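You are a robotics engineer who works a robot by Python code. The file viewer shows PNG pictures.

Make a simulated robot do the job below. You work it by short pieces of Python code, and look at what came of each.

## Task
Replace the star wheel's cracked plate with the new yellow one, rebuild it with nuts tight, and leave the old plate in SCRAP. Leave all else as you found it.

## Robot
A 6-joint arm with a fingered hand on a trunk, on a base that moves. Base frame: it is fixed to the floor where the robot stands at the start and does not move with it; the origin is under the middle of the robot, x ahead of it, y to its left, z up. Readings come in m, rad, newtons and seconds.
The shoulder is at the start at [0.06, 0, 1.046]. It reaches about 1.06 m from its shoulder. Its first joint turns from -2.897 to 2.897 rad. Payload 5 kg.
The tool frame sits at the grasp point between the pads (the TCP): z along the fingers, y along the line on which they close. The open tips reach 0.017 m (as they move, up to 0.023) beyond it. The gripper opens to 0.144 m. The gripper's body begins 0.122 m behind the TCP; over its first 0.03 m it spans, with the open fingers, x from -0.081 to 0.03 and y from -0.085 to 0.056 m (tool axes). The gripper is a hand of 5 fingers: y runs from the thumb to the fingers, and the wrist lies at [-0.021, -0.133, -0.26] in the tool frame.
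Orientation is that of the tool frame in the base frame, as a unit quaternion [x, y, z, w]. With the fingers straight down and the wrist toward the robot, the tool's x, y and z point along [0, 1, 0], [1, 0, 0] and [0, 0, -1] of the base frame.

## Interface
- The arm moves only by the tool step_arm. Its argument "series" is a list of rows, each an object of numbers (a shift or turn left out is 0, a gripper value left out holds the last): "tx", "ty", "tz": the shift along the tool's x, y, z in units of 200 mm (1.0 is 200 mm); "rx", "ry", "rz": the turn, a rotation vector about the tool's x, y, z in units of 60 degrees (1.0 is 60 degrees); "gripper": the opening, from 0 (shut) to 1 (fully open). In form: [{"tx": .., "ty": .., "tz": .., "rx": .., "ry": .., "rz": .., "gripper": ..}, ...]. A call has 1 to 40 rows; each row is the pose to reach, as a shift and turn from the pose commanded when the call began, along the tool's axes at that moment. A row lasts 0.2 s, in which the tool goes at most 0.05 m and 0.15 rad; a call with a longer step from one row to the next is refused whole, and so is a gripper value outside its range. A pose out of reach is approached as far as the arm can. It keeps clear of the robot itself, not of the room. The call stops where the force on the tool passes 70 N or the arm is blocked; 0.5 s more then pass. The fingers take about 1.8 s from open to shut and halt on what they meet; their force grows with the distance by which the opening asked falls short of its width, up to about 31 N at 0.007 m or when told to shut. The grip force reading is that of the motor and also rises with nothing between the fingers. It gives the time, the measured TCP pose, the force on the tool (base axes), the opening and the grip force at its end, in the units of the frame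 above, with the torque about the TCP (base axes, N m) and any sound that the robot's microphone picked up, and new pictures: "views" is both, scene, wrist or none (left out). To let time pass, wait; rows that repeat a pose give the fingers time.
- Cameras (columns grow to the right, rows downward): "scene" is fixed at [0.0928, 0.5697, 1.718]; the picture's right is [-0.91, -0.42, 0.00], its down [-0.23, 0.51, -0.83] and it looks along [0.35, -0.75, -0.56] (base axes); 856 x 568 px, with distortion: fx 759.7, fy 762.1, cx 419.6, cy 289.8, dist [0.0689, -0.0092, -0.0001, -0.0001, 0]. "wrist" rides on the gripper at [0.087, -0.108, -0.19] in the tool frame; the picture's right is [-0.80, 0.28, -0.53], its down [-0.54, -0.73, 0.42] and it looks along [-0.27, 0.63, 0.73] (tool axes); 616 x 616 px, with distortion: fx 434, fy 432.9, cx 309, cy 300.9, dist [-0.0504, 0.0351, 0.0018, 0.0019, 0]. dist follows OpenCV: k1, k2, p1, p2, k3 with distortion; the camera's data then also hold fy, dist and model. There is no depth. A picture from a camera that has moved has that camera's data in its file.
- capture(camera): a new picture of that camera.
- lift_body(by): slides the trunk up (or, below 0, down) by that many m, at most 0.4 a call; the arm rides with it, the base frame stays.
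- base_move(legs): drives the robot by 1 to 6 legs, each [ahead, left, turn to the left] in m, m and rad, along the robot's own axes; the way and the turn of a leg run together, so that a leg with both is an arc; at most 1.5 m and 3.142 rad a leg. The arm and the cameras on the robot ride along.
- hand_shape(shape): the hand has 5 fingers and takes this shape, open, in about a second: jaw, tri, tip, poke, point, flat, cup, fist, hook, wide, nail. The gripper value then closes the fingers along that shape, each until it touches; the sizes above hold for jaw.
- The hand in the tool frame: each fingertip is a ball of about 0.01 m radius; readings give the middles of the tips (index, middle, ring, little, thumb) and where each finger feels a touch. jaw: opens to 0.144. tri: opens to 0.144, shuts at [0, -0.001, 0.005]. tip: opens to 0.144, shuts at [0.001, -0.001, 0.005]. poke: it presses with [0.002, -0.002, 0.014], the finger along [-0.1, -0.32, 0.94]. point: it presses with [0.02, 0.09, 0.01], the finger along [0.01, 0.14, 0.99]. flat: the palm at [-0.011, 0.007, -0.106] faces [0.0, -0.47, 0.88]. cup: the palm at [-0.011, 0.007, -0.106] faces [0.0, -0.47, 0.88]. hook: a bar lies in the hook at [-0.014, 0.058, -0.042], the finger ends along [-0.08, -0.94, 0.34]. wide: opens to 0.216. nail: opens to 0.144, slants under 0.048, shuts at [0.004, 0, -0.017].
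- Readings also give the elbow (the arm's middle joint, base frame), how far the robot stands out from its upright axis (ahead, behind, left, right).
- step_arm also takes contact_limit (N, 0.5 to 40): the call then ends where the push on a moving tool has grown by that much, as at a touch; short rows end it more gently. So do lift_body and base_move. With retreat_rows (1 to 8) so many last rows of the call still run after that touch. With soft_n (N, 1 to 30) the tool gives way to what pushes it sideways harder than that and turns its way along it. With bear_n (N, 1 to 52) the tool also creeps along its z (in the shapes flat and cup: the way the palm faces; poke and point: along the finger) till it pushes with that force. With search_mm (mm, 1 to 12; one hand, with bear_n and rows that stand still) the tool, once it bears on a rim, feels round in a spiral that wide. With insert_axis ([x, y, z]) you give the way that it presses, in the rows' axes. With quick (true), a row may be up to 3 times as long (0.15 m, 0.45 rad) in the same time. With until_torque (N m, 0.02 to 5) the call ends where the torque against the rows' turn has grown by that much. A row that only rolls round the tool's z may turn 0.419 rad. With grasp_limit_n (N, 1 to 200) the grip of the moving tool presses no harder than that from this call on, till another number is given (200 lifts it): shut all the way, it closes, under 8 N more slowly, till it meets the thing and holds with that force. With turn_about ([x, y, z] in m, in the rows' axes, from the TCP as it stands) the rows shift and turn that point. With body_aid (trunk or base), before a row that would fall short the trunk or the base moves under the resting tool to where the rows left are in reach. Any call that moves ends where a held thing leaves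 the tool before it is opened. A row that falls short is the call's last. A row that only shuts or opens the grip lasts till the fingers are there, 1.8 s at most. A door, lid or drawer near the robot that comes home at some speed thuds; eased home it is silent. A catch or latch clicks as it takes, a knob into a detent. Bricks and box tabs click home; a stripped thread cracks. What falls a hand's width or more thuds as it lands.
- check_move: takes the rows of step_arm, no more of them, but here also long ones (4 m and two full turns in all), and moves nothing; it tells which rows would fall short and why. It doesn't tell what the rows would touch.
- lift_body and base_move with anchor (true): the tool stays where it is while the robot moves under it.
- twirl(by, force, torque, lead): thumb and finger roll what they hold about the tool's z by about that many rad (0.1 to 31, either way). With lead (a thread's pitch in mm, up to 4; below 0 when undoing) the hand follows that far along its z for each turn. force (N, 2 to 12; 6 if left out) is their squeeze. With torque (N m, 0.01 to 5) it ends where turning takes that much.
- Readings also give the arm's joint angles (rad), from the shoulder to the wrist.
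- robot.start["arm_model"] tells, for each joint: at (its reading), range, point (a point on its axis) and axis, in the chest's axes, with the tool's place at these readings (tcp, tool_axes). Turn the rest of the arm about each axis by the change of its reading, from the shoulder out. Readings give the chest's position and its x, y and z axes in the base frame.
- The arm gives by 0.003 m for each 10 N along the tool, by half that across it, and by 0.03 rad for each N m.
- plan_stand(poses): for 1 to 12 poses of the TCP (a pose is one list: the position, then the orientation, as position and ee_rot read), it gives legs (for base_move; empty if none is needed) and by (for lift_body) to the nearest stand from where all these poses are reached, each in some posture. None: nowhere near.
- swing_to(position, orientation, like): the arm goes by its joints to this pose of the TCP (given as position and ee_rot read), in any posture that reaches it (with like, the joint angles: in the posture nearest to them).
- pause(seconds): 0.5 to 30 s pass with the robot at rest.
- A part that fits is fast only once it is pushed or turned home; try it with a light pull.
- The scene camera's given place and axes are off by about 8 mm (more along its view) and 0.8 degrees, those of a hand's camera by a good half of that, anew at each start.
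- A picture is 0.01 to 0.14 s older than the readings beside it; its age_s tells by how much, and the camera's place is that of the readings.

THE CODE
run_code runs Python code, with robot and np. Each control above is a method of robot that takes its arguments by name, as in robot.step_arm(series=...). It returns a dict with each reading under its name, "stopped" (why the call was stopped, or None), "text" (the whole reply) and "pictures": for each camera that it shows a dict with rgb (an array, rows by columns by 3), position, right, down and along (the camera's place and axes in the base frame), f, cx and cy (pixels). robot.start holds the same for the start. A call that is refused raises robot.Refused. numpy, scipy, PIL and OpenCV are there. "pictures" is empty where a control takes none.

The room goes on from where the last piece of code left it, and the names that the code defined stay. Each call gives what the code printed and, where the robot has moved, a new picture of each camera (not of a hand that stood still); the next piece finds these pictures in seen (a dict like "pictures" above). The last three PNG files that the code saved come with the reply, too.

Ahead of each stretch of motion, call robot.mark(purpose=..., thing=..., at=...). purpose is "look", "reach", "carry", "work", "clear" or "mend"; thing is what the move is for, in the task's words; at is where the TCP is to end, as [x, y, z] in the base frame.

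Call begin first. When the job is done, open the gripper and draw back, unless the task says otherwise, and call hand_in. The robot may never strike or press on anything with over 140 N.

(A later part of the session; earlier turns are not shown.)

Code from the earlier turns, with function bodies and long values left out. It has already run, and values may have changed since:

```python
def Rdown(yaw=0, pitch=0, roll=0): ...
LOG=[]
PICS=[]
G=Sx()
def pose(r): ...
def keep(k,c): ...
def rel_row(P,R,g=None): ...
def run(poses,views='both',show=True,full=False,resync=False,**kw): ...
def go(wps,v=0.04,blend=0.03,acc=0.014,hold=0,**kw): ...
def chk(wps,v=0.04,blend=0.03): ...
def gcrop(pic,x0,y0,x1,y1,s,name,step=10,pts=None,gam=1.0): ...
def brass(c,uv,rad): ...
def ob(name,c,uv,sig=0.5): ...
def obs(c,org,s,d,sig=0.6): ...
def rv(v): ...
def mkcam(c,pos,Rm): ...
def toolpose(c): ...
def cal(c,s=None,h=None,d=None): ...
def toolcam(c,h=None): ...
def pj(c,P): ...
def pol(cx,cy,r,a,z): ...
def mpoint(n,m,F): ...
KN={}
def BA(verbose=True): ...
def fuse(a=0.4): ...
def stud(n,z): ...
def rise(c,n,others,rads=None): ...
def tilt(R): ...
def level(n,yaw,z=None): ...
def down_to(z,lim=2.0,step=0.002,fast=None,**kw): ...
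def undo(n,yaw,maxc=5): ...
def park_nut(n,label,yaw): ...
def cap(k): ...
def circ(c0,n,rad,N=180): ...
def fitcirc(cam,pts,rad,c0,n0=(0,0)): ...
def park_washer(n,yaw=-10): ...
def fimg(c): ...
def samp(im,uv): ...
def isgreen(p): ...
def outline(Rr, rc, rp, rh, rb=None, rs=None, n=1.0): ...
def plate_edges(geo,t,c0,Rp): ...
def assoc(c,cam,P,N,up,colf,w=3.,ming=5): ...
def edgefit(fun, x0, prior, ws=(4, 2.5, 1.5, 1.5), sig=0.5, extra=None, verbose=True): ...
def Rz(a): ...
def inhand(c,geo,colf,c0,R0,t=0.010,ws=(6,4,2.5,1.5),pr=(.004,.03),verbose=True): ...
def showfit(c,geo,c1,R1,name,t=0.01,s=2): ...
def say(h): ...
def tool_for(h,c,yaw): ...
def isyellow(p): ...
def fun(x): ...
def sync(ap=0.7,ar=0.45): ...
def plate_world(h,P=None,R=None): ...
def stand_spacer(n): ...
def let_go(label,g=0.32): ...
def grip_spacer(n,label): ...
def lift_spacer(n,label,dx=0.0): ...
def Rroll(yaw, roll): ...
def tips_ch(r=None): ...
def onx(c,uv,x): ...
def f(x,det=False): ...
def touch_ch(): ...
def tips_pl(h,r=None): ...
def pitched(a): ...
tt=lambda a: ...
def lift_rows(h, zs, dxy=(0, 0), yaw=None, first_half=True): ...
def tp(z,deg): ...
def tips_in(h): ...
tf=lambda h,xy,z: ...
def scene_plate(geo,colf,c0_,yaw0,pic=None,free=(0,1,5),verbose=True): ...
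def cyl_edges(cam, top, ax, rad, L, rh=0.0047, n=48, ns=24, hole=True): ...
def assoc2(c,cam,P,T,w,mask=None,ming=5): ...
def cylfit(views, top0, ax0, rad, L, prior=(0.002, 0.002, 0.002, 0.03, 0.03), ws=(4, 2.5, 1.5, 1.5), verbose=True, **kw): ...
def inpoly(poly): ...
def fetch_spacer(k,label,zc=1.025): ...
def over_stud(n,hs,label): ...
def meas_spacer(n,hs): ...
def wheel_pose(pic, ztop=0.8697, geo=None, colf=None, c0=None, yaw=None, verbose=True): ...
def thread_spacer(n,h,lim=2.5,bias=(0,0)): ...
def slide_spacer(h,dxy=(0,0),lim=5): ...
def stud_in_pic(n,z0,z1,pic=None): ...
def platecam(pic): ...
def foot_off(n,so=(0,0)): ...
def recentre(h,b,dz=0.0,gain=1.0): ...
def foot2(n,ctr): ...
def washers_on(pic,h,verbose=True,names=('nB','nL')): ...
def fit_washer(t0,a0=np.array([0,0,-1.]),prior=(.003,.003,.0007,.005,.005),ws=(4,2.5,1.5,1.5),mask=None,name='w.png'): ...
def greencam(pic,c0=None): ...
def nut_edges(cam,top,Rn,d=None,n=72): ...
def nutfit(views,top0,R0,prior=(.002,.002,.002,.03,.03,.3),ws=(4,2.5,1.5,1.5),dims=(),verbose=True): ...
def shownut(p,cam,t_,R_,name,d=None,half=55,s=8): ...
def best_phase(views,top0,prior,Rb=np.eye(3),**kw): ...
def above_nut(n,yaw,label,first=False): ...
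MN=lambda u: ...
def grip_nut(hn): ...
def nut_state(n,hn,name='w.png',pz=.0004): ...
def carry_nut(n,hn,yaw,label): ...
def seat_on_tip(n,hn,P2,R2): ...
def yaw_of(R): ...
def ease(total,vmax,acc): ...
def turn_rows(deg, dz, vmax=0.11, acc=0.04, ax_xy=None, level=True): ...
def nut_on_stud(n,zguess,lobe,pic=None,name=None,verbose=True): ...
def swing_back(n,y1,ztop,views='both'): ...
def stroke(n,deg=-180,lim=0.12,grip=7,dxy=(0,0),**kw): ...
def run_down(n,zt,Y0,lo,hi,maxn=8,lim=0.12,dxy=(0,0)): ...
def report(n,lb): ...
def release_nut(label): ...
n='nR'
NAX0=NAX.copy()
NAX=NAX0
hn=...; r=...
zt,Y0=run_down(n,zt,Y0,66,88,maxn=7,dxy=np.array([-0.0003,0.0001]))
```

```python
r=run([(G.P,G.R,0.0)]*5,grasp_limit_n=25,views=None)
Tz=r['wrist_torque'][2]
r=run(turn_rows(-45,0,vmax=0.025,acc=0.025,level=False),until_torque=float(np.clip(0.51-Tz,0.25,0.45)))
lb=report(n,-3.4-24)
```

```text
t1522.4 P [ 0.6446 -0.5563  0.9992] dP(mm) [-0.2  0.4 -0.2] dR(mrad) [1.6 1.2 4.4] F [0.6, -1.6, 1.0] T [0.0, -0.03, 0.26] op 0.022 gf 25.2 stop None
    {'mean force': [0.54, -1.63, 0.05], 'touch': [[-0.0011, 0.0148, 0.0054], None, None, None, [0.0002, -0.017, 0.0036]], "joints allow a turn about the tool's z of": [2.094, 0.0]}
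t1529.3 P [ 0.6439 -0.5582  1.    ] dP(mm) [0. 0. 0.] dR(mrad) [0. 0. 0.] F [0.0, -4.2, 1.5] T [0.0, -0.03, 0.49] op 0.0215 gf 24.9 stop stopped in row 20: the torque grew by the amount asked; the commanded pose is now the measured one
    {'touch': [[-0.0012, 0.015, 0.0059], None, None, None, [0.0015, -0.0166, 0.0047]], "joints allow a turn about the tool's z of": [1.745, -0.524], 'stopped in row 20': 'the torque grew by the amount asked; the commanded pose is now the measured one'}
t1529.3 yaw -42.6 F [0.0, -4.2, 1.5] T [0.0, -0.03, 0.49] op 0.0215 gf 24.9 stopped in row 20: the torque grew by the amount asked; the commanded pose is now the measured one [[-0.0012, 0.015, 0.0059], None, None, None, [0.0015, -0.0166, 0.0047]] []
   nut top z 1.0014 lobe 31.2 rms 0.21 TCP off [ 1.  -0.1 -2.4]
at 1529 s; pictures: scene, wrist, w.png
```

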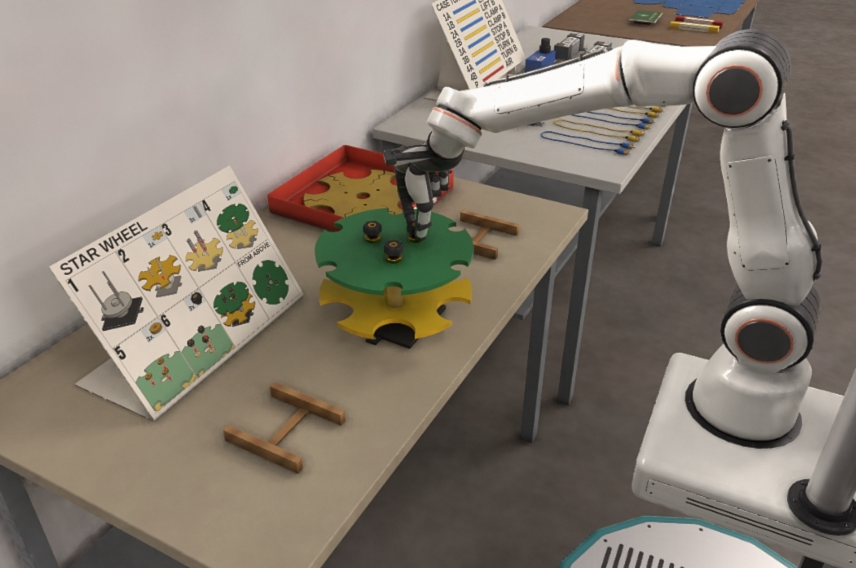

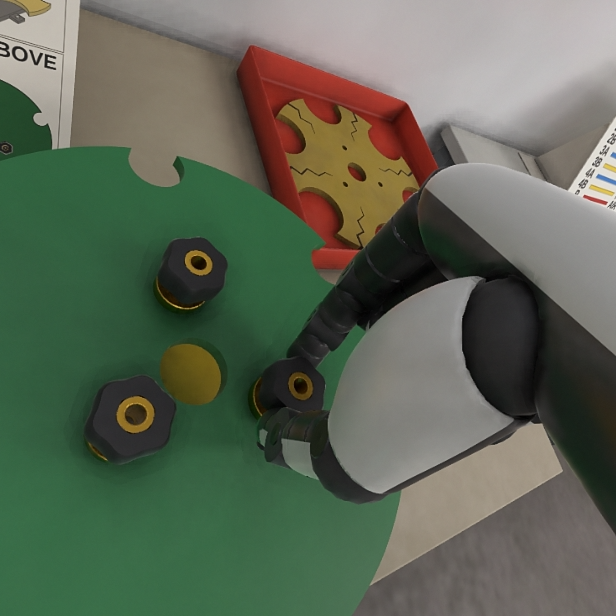

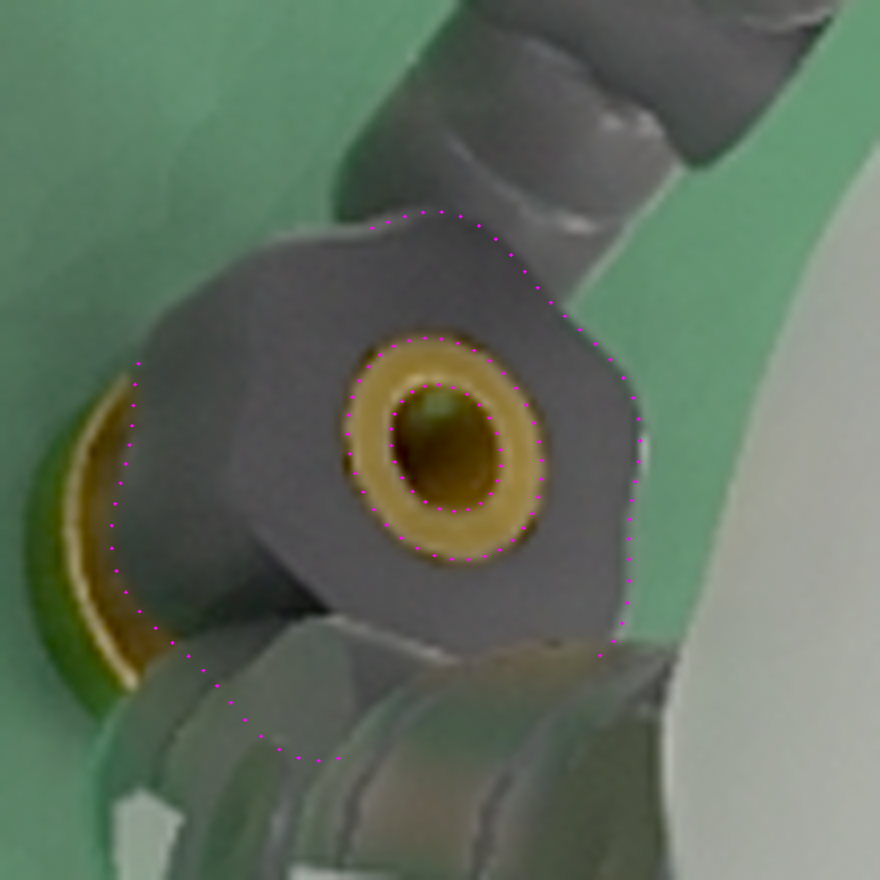

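```python
print(len(LOG),type(LOG[0]))
def brief(l):
    r=l if isinstance(l,dict) and 'clock' in l else next((x for x in (l.values() if isinstance(l,dict) else l) if isinstance(x,dict) and 'clock' in x),None)
    return r
for i,l in enumerate(LOG):
    r_=brief(l)
    if r_ is None: print(i,type(l));break
    if abs(r_['wrist_torque'][2])>0.11 and r_['clock']<700: print(i,r_['clock'],np.round(r_['position'],3),'yaw %.0f'%yaw_of(pose(r_)[1]),r_['wrist_torque'],r_['grip_force'],(r_['stopped'] or '')[:60])
print(KN if len(str(KN))<800 else list(KN))
```

```text
274 <class 'dict'>
{}
at 1529 s; pictures: none, as the robot has not moved
```

```python
for i,l in enumerate(LOG[:70]):
    r_=brief(l)
    print(i,round(r_['clock'],1),np.round(r_['position'],3),'yaw %.0f'%yaw_of(pose(r_)[1]),r_['wrist_torque'],r_['grip_force'],(r_['stopped'] or '')[:50])
```

```text
0 2.6 [ 0.069 -0.92   1.035] yaw -0 [0.13, -0.01, 0.05] 0.1 
1 3.5 [ 0.07  -0.919  1.034] yaw -0 [-0.02, 0.0, 0.0] 0.0 
2 7.0 [ 0.36  -0.698  1.111] yaw -0 [0.02, -0.01, -0.04] 0.1 
3 9.4 [ 0.552 -0.584  1.092] yaw -0 [0.02, 0.0, -0.03] 0.0 
4 12.0 [ 0.642 -0.558  1.028] yaw -33 [-0.02, 0.02, -0.02] 0.1 
5 13.7 [ 0.642 -0.557  0.999] yaw -34 [0.04, -0.02, -0.02] 0.1 
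6 15.4 [ 0.642 -0.557  0.999] yaw -34 [-0.03, 0.03, -0.03] 6.3 
7 85.9 [ 0.644 -0.559  1.001] yaw -34 [-0.02, -0.03, -0.01] 0.0 
8 155.2 [ 0.643 -0.556  1.002] yaw -34 [0.0, 0.01, 0.03] 0.1 
9 155.7 [ 0.643 -0.558  1.001] yaw -34 [0.02, -0.01, 0.02] 0.0 
10 226.7 [ 0.642 -0.558  1.002] yaw -34 [0.0, -0.02, 0.0] 0.1 
11 271.7 [ 0.643 -0.557  1.011] yaw 76 [0.01, 0.0, 0.0] 8.4 it has come off its thread and is still held
12 277.4 [ 0.503 -0.754  0.844] yaw -30 [0.01, 0.02, 0.01] 5.8 
13 280.0 [ 0.505 -0.753  0.822] yaw -30 [-0.01, -0.01, -0.02] 5.9 stopped in row 10: the force on the tool changed b
14 281.7 [ 0.505 -0.753  0.822] yaw -30 [0.03, -0.03, 0.0] 0.0 
15 285.8 [ 0.646 -0.474  1.028] yaw -34 [0.0, 0.01, -0.01] 0.1 
16 287.3 [ 0.647 -0.475  0.999] yaw -34 [0.0, 0.0, -0.04] 0.1 
17 355.7 [ 0.651 -0.474  1.001] yaw -24 [-0.02, -0.03, -0.01] 0.1 
18 421.5 [ 0.648 -0.474  1.003] yaw -24 [-0.01, 0.01, 0.0] 0.1 
19 497.9 [ 0.648 -0.474  1.009] yaw 86 [0.01, -0.02, 0.01] 0.1 
20 531.9 [ 0.649 -0.474  1.012] yaw 85 [-0.02, 0.0, 0.0] 8.0 it has come off its thread and is still held
21 536.8 [ 0.505 -0.712  0.837] yaw -10 [-0.01, -0.03, -0.01] 5.6 
22 539.0 [ 0.506 -0.71   0.824] yaw -10 [0.0, -0.01, 0.02] 6.1 stopped in row 9: the force on the tool changed by
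23 540.7 [ 0.506 -0.711  0.823] yaw -10 [0.04, 0.01, 0.0] 0.1 
24 545.0 [ 0.717 -0.52   1.027] yaw -34 [0.04, -0.02, 0.0] 0.0 
25 546.5 [ 0.717 -0.521  0.999] yaw -34 [0.0, 0.0, 0.02] 0.1 
26 622.5 [ 0.718 -0.521  1.002] yaw 66 [-0.01, 0.03, 0.01] 0.0 
27 696.3 [ 0.717 -0.521  1.003] yaw 66 [0.01, 0.01, 0.02] 0.0 
28 767.2 [ 0.717 -0.52   1.011] yaw 66 [-0.01, -0.02, 0.0] 8.2 it has come off its thread and is still held
29 771.9 [ 0.506 -0.667  0.836] yaw -8 [-0.02, 0.03, 0.01] 5.8 
30 774.2 [ 0.506 -0.666  0.821] yaw -8 [0.01, -0.01, 0.01] 6.0 stopped in row 9: the force on the tool changed by
31 775.9 [ 0.506 -0.666  0.821] yaw -8 [0.03, 0.02, -0.03] 0.1 
32 779.6 [ 0.64  -0.558  1.041] yaw -10 [-0.01, 0.01, 0.0] 0.1 
33 780.5 [ 0.64  -0.558  1.041] yaw -10 [-0.01, 0.02, 0.01] 0.0 
34 782.0 [ 0.644 -0.556  1.005] yaw -10 [0.02, -0.01, 0.02] 0.1 
35 784.1 [ 0.642 -0.557  0.978] yaw -9 [-0.03, 0.02, -0.01] 0.1 
36 786.2 [ 0.644 -0.56   0.965] yaw -10 [0.01, -0.02, -0.02] 0.1 stopped in row 8: the force on the tool changed by
37 788.1 [ 0.643 -0.56   0.964] yaw -10 [0.02, 0.06, 0.0] 5.0 
38 789.7 [ 0.642 -0.558  0.998] yaw -10 [0.01, 0.02, 0.01] 2.9 
39 792.0 [ 0.575 -0.727  0.996] yaw -10 [0.01, -0.01, 0.02] 0.1 stopped in row 10: the held thing left the tool; t
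40 794.0 [ 0.576 -0.727  0.996] yaw -10 [0.0, -0.03, 0.02] 4.6 
41 796.9 [ 0.58  -0.792  0.852] yaw -0 [0.02, -0.02, -0.01] 0.1 
42 800.8 [ 0.558 -0.788  0.86 ] yaw 0 [0.03, 0.02, -0.04] 0.0 
43 804.6 [ 0.737 -0.565  1.026] yaw -34 [-0.01, -0.02, -0.02] 0.1 
44 805.5 [ 0.737 -0.565  1.026] yaw -34 [0.01, -0.01, 0.04] 0.1 
45 806.8 [ 0.74  -0.564  0.993] yaw -34 [0.02, 0.03, 0.04] 0.1 
46 810.6 [ 0.738 -0.564  0.966] yaw -34 [0.0, -0.01, 0.02] 0.1 
47 811.8 [ 0.738 -0.564  0.966] yaw -34 [-0.02, -0.04, 0.04] 1.1 
48 812.6 [ 0.739 -0.562  0.966] yaw -34 [0.06, 0.0, 0.06] 31.1 
49 814.2 [ 0.738 -0.564  0.973] yaw -34 [-0.37, -0.46, 0.04] 31.3 
50 816.4 [ 0.738 -0.562  1.007] yaw -34 [-0.35, -0.49, 0.02] 31.3 
51 822.2 [ 0.67  -0.948  0.848] yaw -64 [-0.5, -0.26, 0.0] 31.6 
52 825.0 [ 0.672 -0.949  0.831] yaw -64 [-0.53, -0.22, 0.03] 31.1 stopped in row 11: the force on the tool changed b
53 830.2 [ 0.671 -0.948  0.829] yaw -64 [0.0, 0.01, 0.01] 0.0 
54 834.9 [ 0.622 -0.558  1.06 ] yaw -15 [0.02, -0.01, 0.0] 0.1 
55 836.0 [ 0.622 -0.558  1.06 ] yaw -15 [0.0, -0.01, -0.01] 0.0 
56 839.2 [ 0.646 -0.473  0.995] yaw -15 [-0.02, -0.03, 0.02] 0.1 
57 841.3 [ 0.645 -0.474  0.955] yaw -15 [-0.03, 0.03, 0.03] 0.0 
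58 843.4 [ 0.646 -0.474  0.954] yaw -15 [0.0, -0.01, -0.02] 9.4 
59 845.9 [ 0.647 -0.474  1.086] yaw -15 [-0.02, -0.02, 0.01] 9.6 
60 849.3 [ 0.537 -0.285  0.894] yaw -15 [-0.02, 0.02, -0.03] 8.7 
61 851.3 [ 0.536 -0.284  0.886] yaw -15 [-0.01, 0.01, 0.05] 8.9 stopped in row 7: the force on the tool changed by
62 853.0 [ 0.537 -0.285  0.886] yaw -15 [-0.01, 0.03, -0.02] 0.1 
63 856.3 [ 0.641 -0.557  0.989] yaw -15 [-0.04, -0.03, 0.02] 0.0 
64 858.1 [ 0.641 -0.558  0.956] yaw -15 [0.0, 0.0, 0.02] 0.1 
65 859.8 [ 0.641 -0.558  0.956] yaw -15 [0.02, 0.01, -0.03] 6.3 
66 862.5 [ 0.642 -0.556  1.088] yaw -15 [-0.02, -0.01, 0.02] 9.6 
67 865.9 [ 0.548 -0.33   0.896] yaw -15 [0.01, 0.01, -0.03] 8.8 
68 867.7 [ 0.547 -0.331  0.886] yaw -15 [0.02, -0.03, 0.0] 9.2 stopped in row 7: the force on the tool changed by
69 869.4 [ 0.547 -0.331  0.886] yaw -15 [-0.02, -0.02, 0.03] 0.0
at 1529 s; pictures: none, as the robot has not moved
```

```python
g_=G.g;G.g=0.34
for p in PICS[:60]:
    if p['cam']!='wrist': continue
    for n_ in ('nR','nL','nB'):
        if np.linalg.norm(p['P'][:2]-stud(n_,0)[:2])<0.006 and 0.995<p['P'][2]<1.035:
            best=None
            for lb0 in (0,15,30,45):
                try:
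                    P2_,R2_,cm=greencam(p) if False else (None,None,None)
                    import io,contextlib
                    buf=io.StringIO()
                    with contextlib.redirect_stdout(buf): z_,l_,o_=nut_on_stud(n_,1.001,lb0,pic=p)
                    rms=float(buf.getvalue().split('rms')[-1].split()[0])
                    if best is None or rms<best[0]: best=(rms,z_,l_)
                except Exception as e: pass
            print(p['id'],n_,np.round(p['P'],3),best and np.round(best,4))
G.g=g_
```

```text
10 nR [ 0.642 -0.558  1.028] [ 0.2     1.0011 55.9607]
12 nR [ 0.642 -0.557  0.999] [ 0.27    1.0013 56.7118]
13 nR [ 0.644 -0.559  1.001] [ 0.28    1.0024 28.3628]
14 nR [ 0.643 -0.556  1.002] [ 0.27    1.0036 21.5354]
15 nR [ 0.643 -0.557  1.011] [ 0.44    1.0018 43.4232]
21 nL [ 0.646 -0.474  1.028] [ 0.19    1.0012 56.5973]
22 nL [ 0.649 -0.474  1.012] [ 0.36    1.0016 47.2501]
28 nB [ 0.717 -0.52   1.027] [ 0.21    1.001  56.8123]
29 nB [ 0.717 -0.52   1.011] [ 0.33    1.002  32.4337]
35 nR [ 0.644 -0.556  1.005] [ 0.42    0.9979 30.4892]
36 nR [ 0.644 -0.556  1.005] [ 0.43    0.9978 30.9638]
43 nR [ 0.642 -0.558  0.998] [0.41   0.9996 9.6537]
at 1529 s; pictures: none, as the robot has not moved
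```

```python
Pend=np.array([0.50,-0.62,1.13]);Rend=Rdown(-25)
robot.mark(purpose='clear',thing='star wheel',at=[float(v) for v in Pend])
r=run([(G.P,G.R,0.34)],views='wrist',show=False);G.P,G.R=toolpose(G.wrist)
print(nut_on_stud('nR',1.001,-28)[:2], r['opening'])
P0=G.P.copy()
r=go([(np.r_[P0[:2],1.03],G.R,0.34),(np.r_[P0[:2],1.07],G.R,0.45),(Pend,Rend,1.0)],v=0.04,blend=0.035,hold=2);sync()
print(r['opening'],r['stopped'])
```

```text
nut top z 1.0016 lobe 30.3 rms 0.21 TCP off [ 1.   0.7 -2.5]
(np.float64(1.001560518904903), np.float64(30.26892134067292)) 0.0493
t1534.1 P [ 0.4995 -0.6196  1.1295] dP(mm) [-0.5  0.4 -0.5] dR(mrad) [-1.1  1.7 -1.2] F [-0.1, 0.2, -0.7] T [-0.03, -0.02, 0.01] op 0.1304 gf 0.0 stop None
    {'mean force': [-0.01, 0.22, -0.11], "joints allow a turn about the tool's z of": [2.094, -1.92]}
0.1304 None
at 1534 s; pictures: scene, wrist
```

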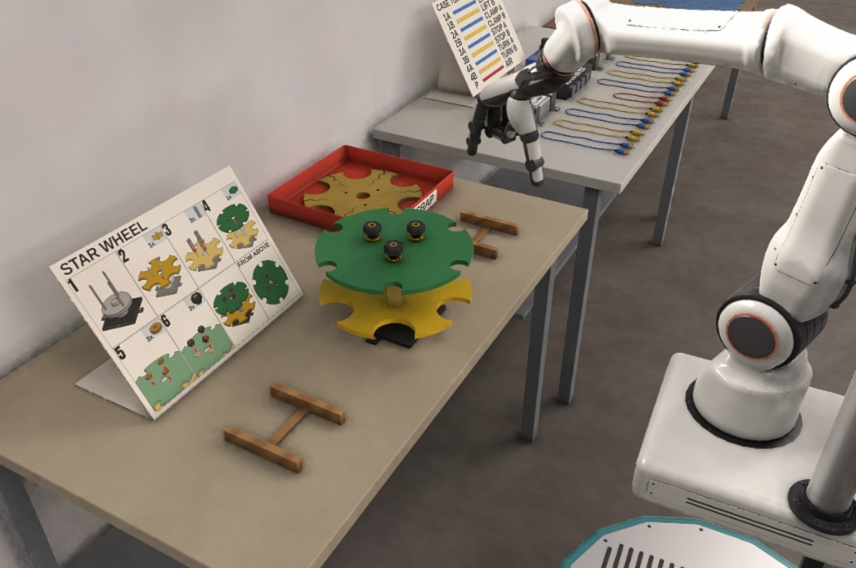

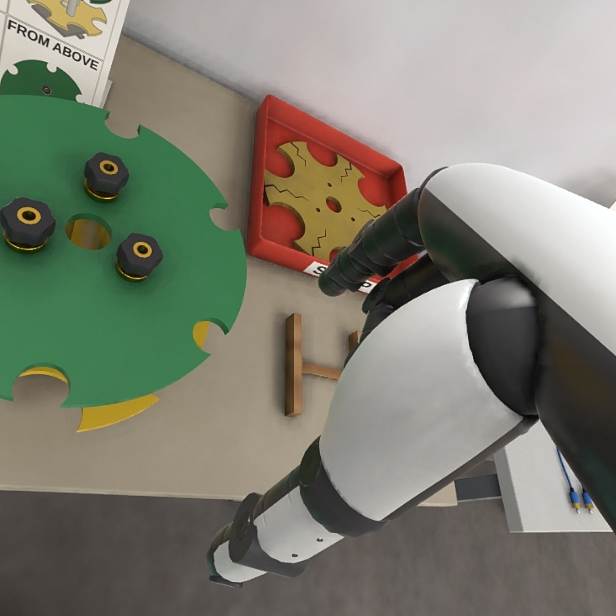

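```python
from PIL import Image
a=robot.start['pictures']['scene']['rgb'];sc_=[p for p in PICS if p['cam']=='scene']
b0=sc_[0]['rgb'];b1=cap('scene')['rgb']
print([ (p['id'],np.round(p['position'],3)) for p in sc_[:3]])
def crop(im): return np.array(Image.fromarray(np.asarray(im,np.uint8)[120:500,30:620]).resize((1180,760),Image.LANCZOS))
Image.fromarray(np.vstack([crop(a),crop(b1)])).save('a.png')
d_=np.abs(np.asarray(a,float)-np.asarray(b1,float)).max(2)
Image.fromarray(np.clip(d_*4,0,255).astype(np.uint8)).save('b.png')
```

```text
[(0, array([0.093, 0.57 , 1.718])), (2, array([0.093, 0.57 , 1.718])), (4, array([0.093, 0.57 , 1.718]))]
at 1536 s; pictures: a.png, b.png
```

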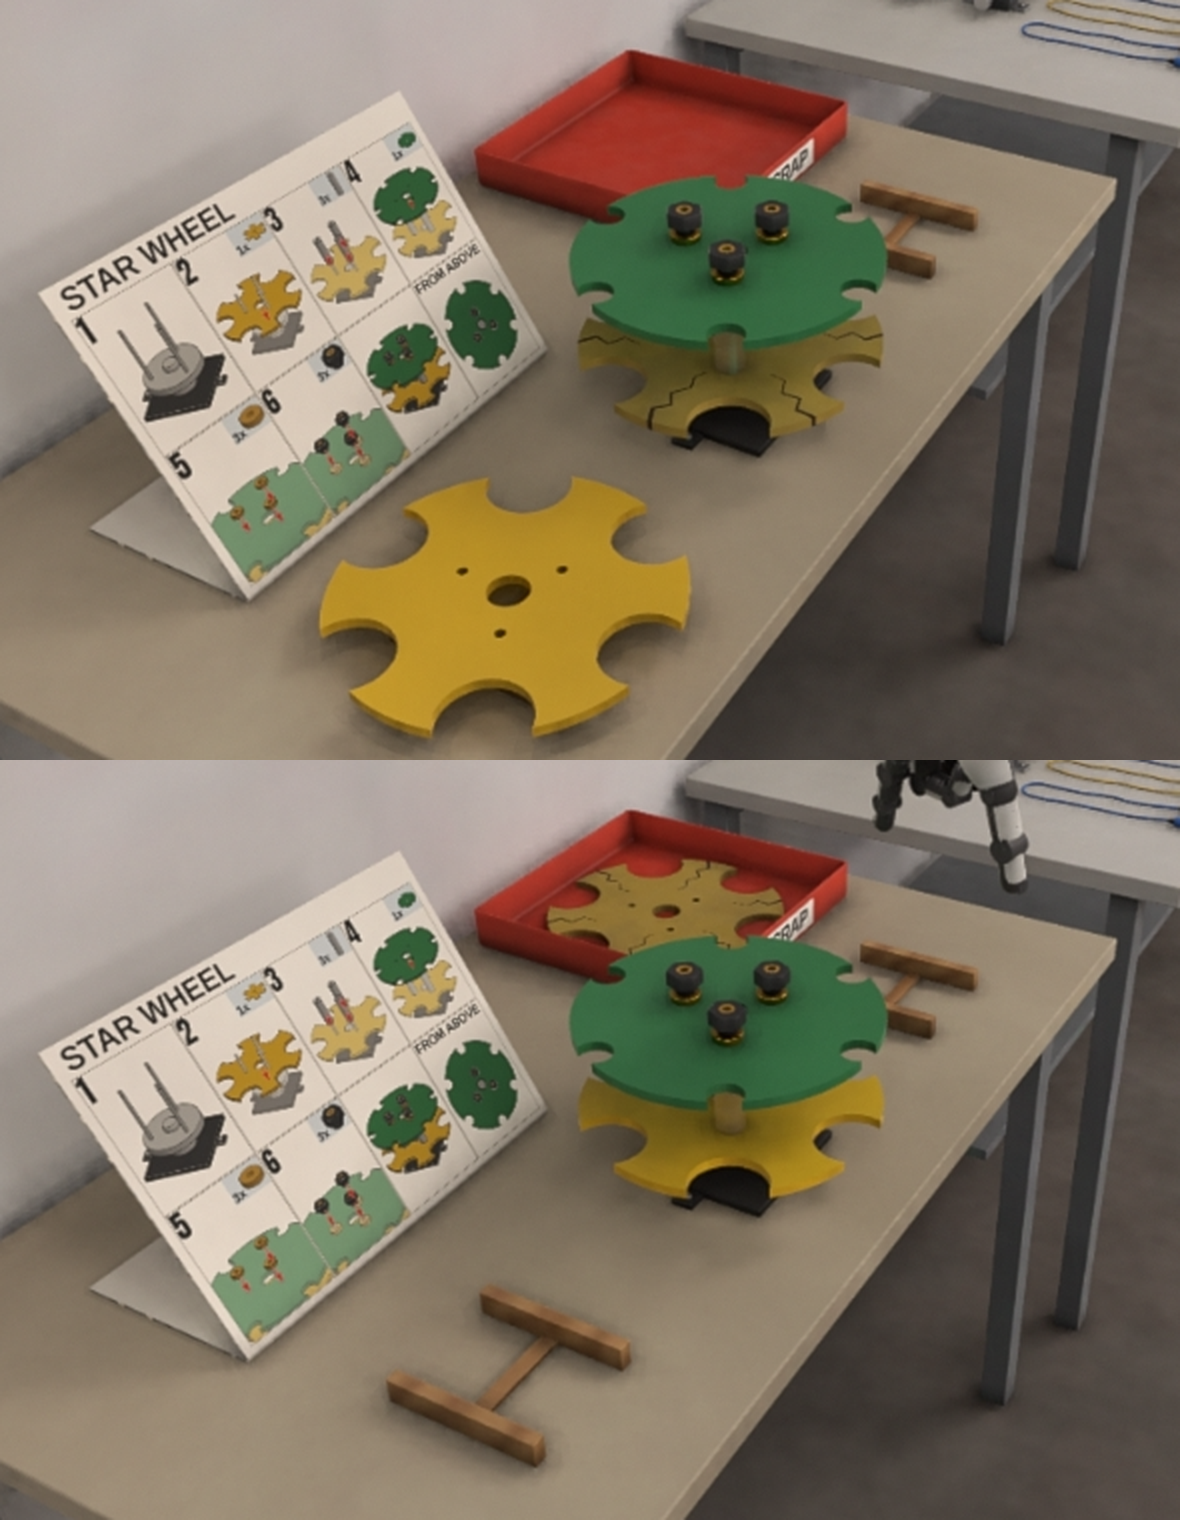

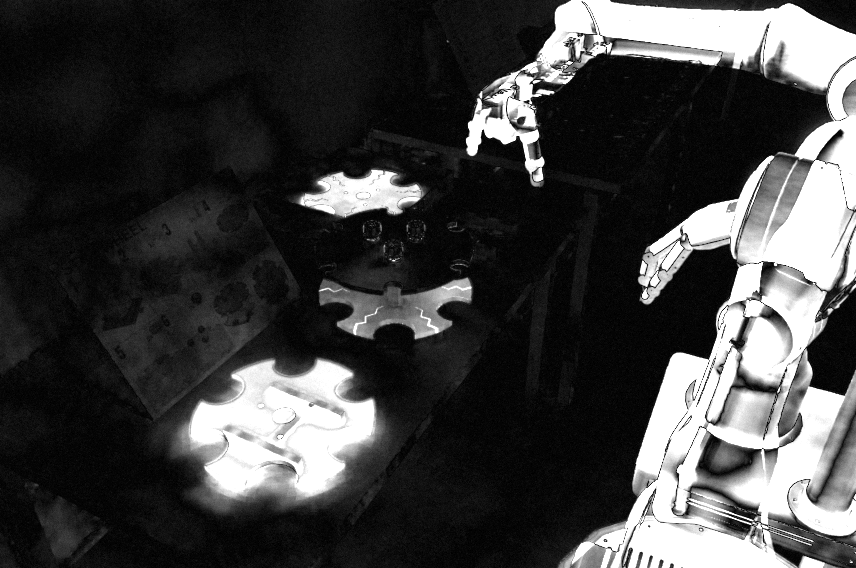

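Request:
hand_in()

```text
Handed in.
```

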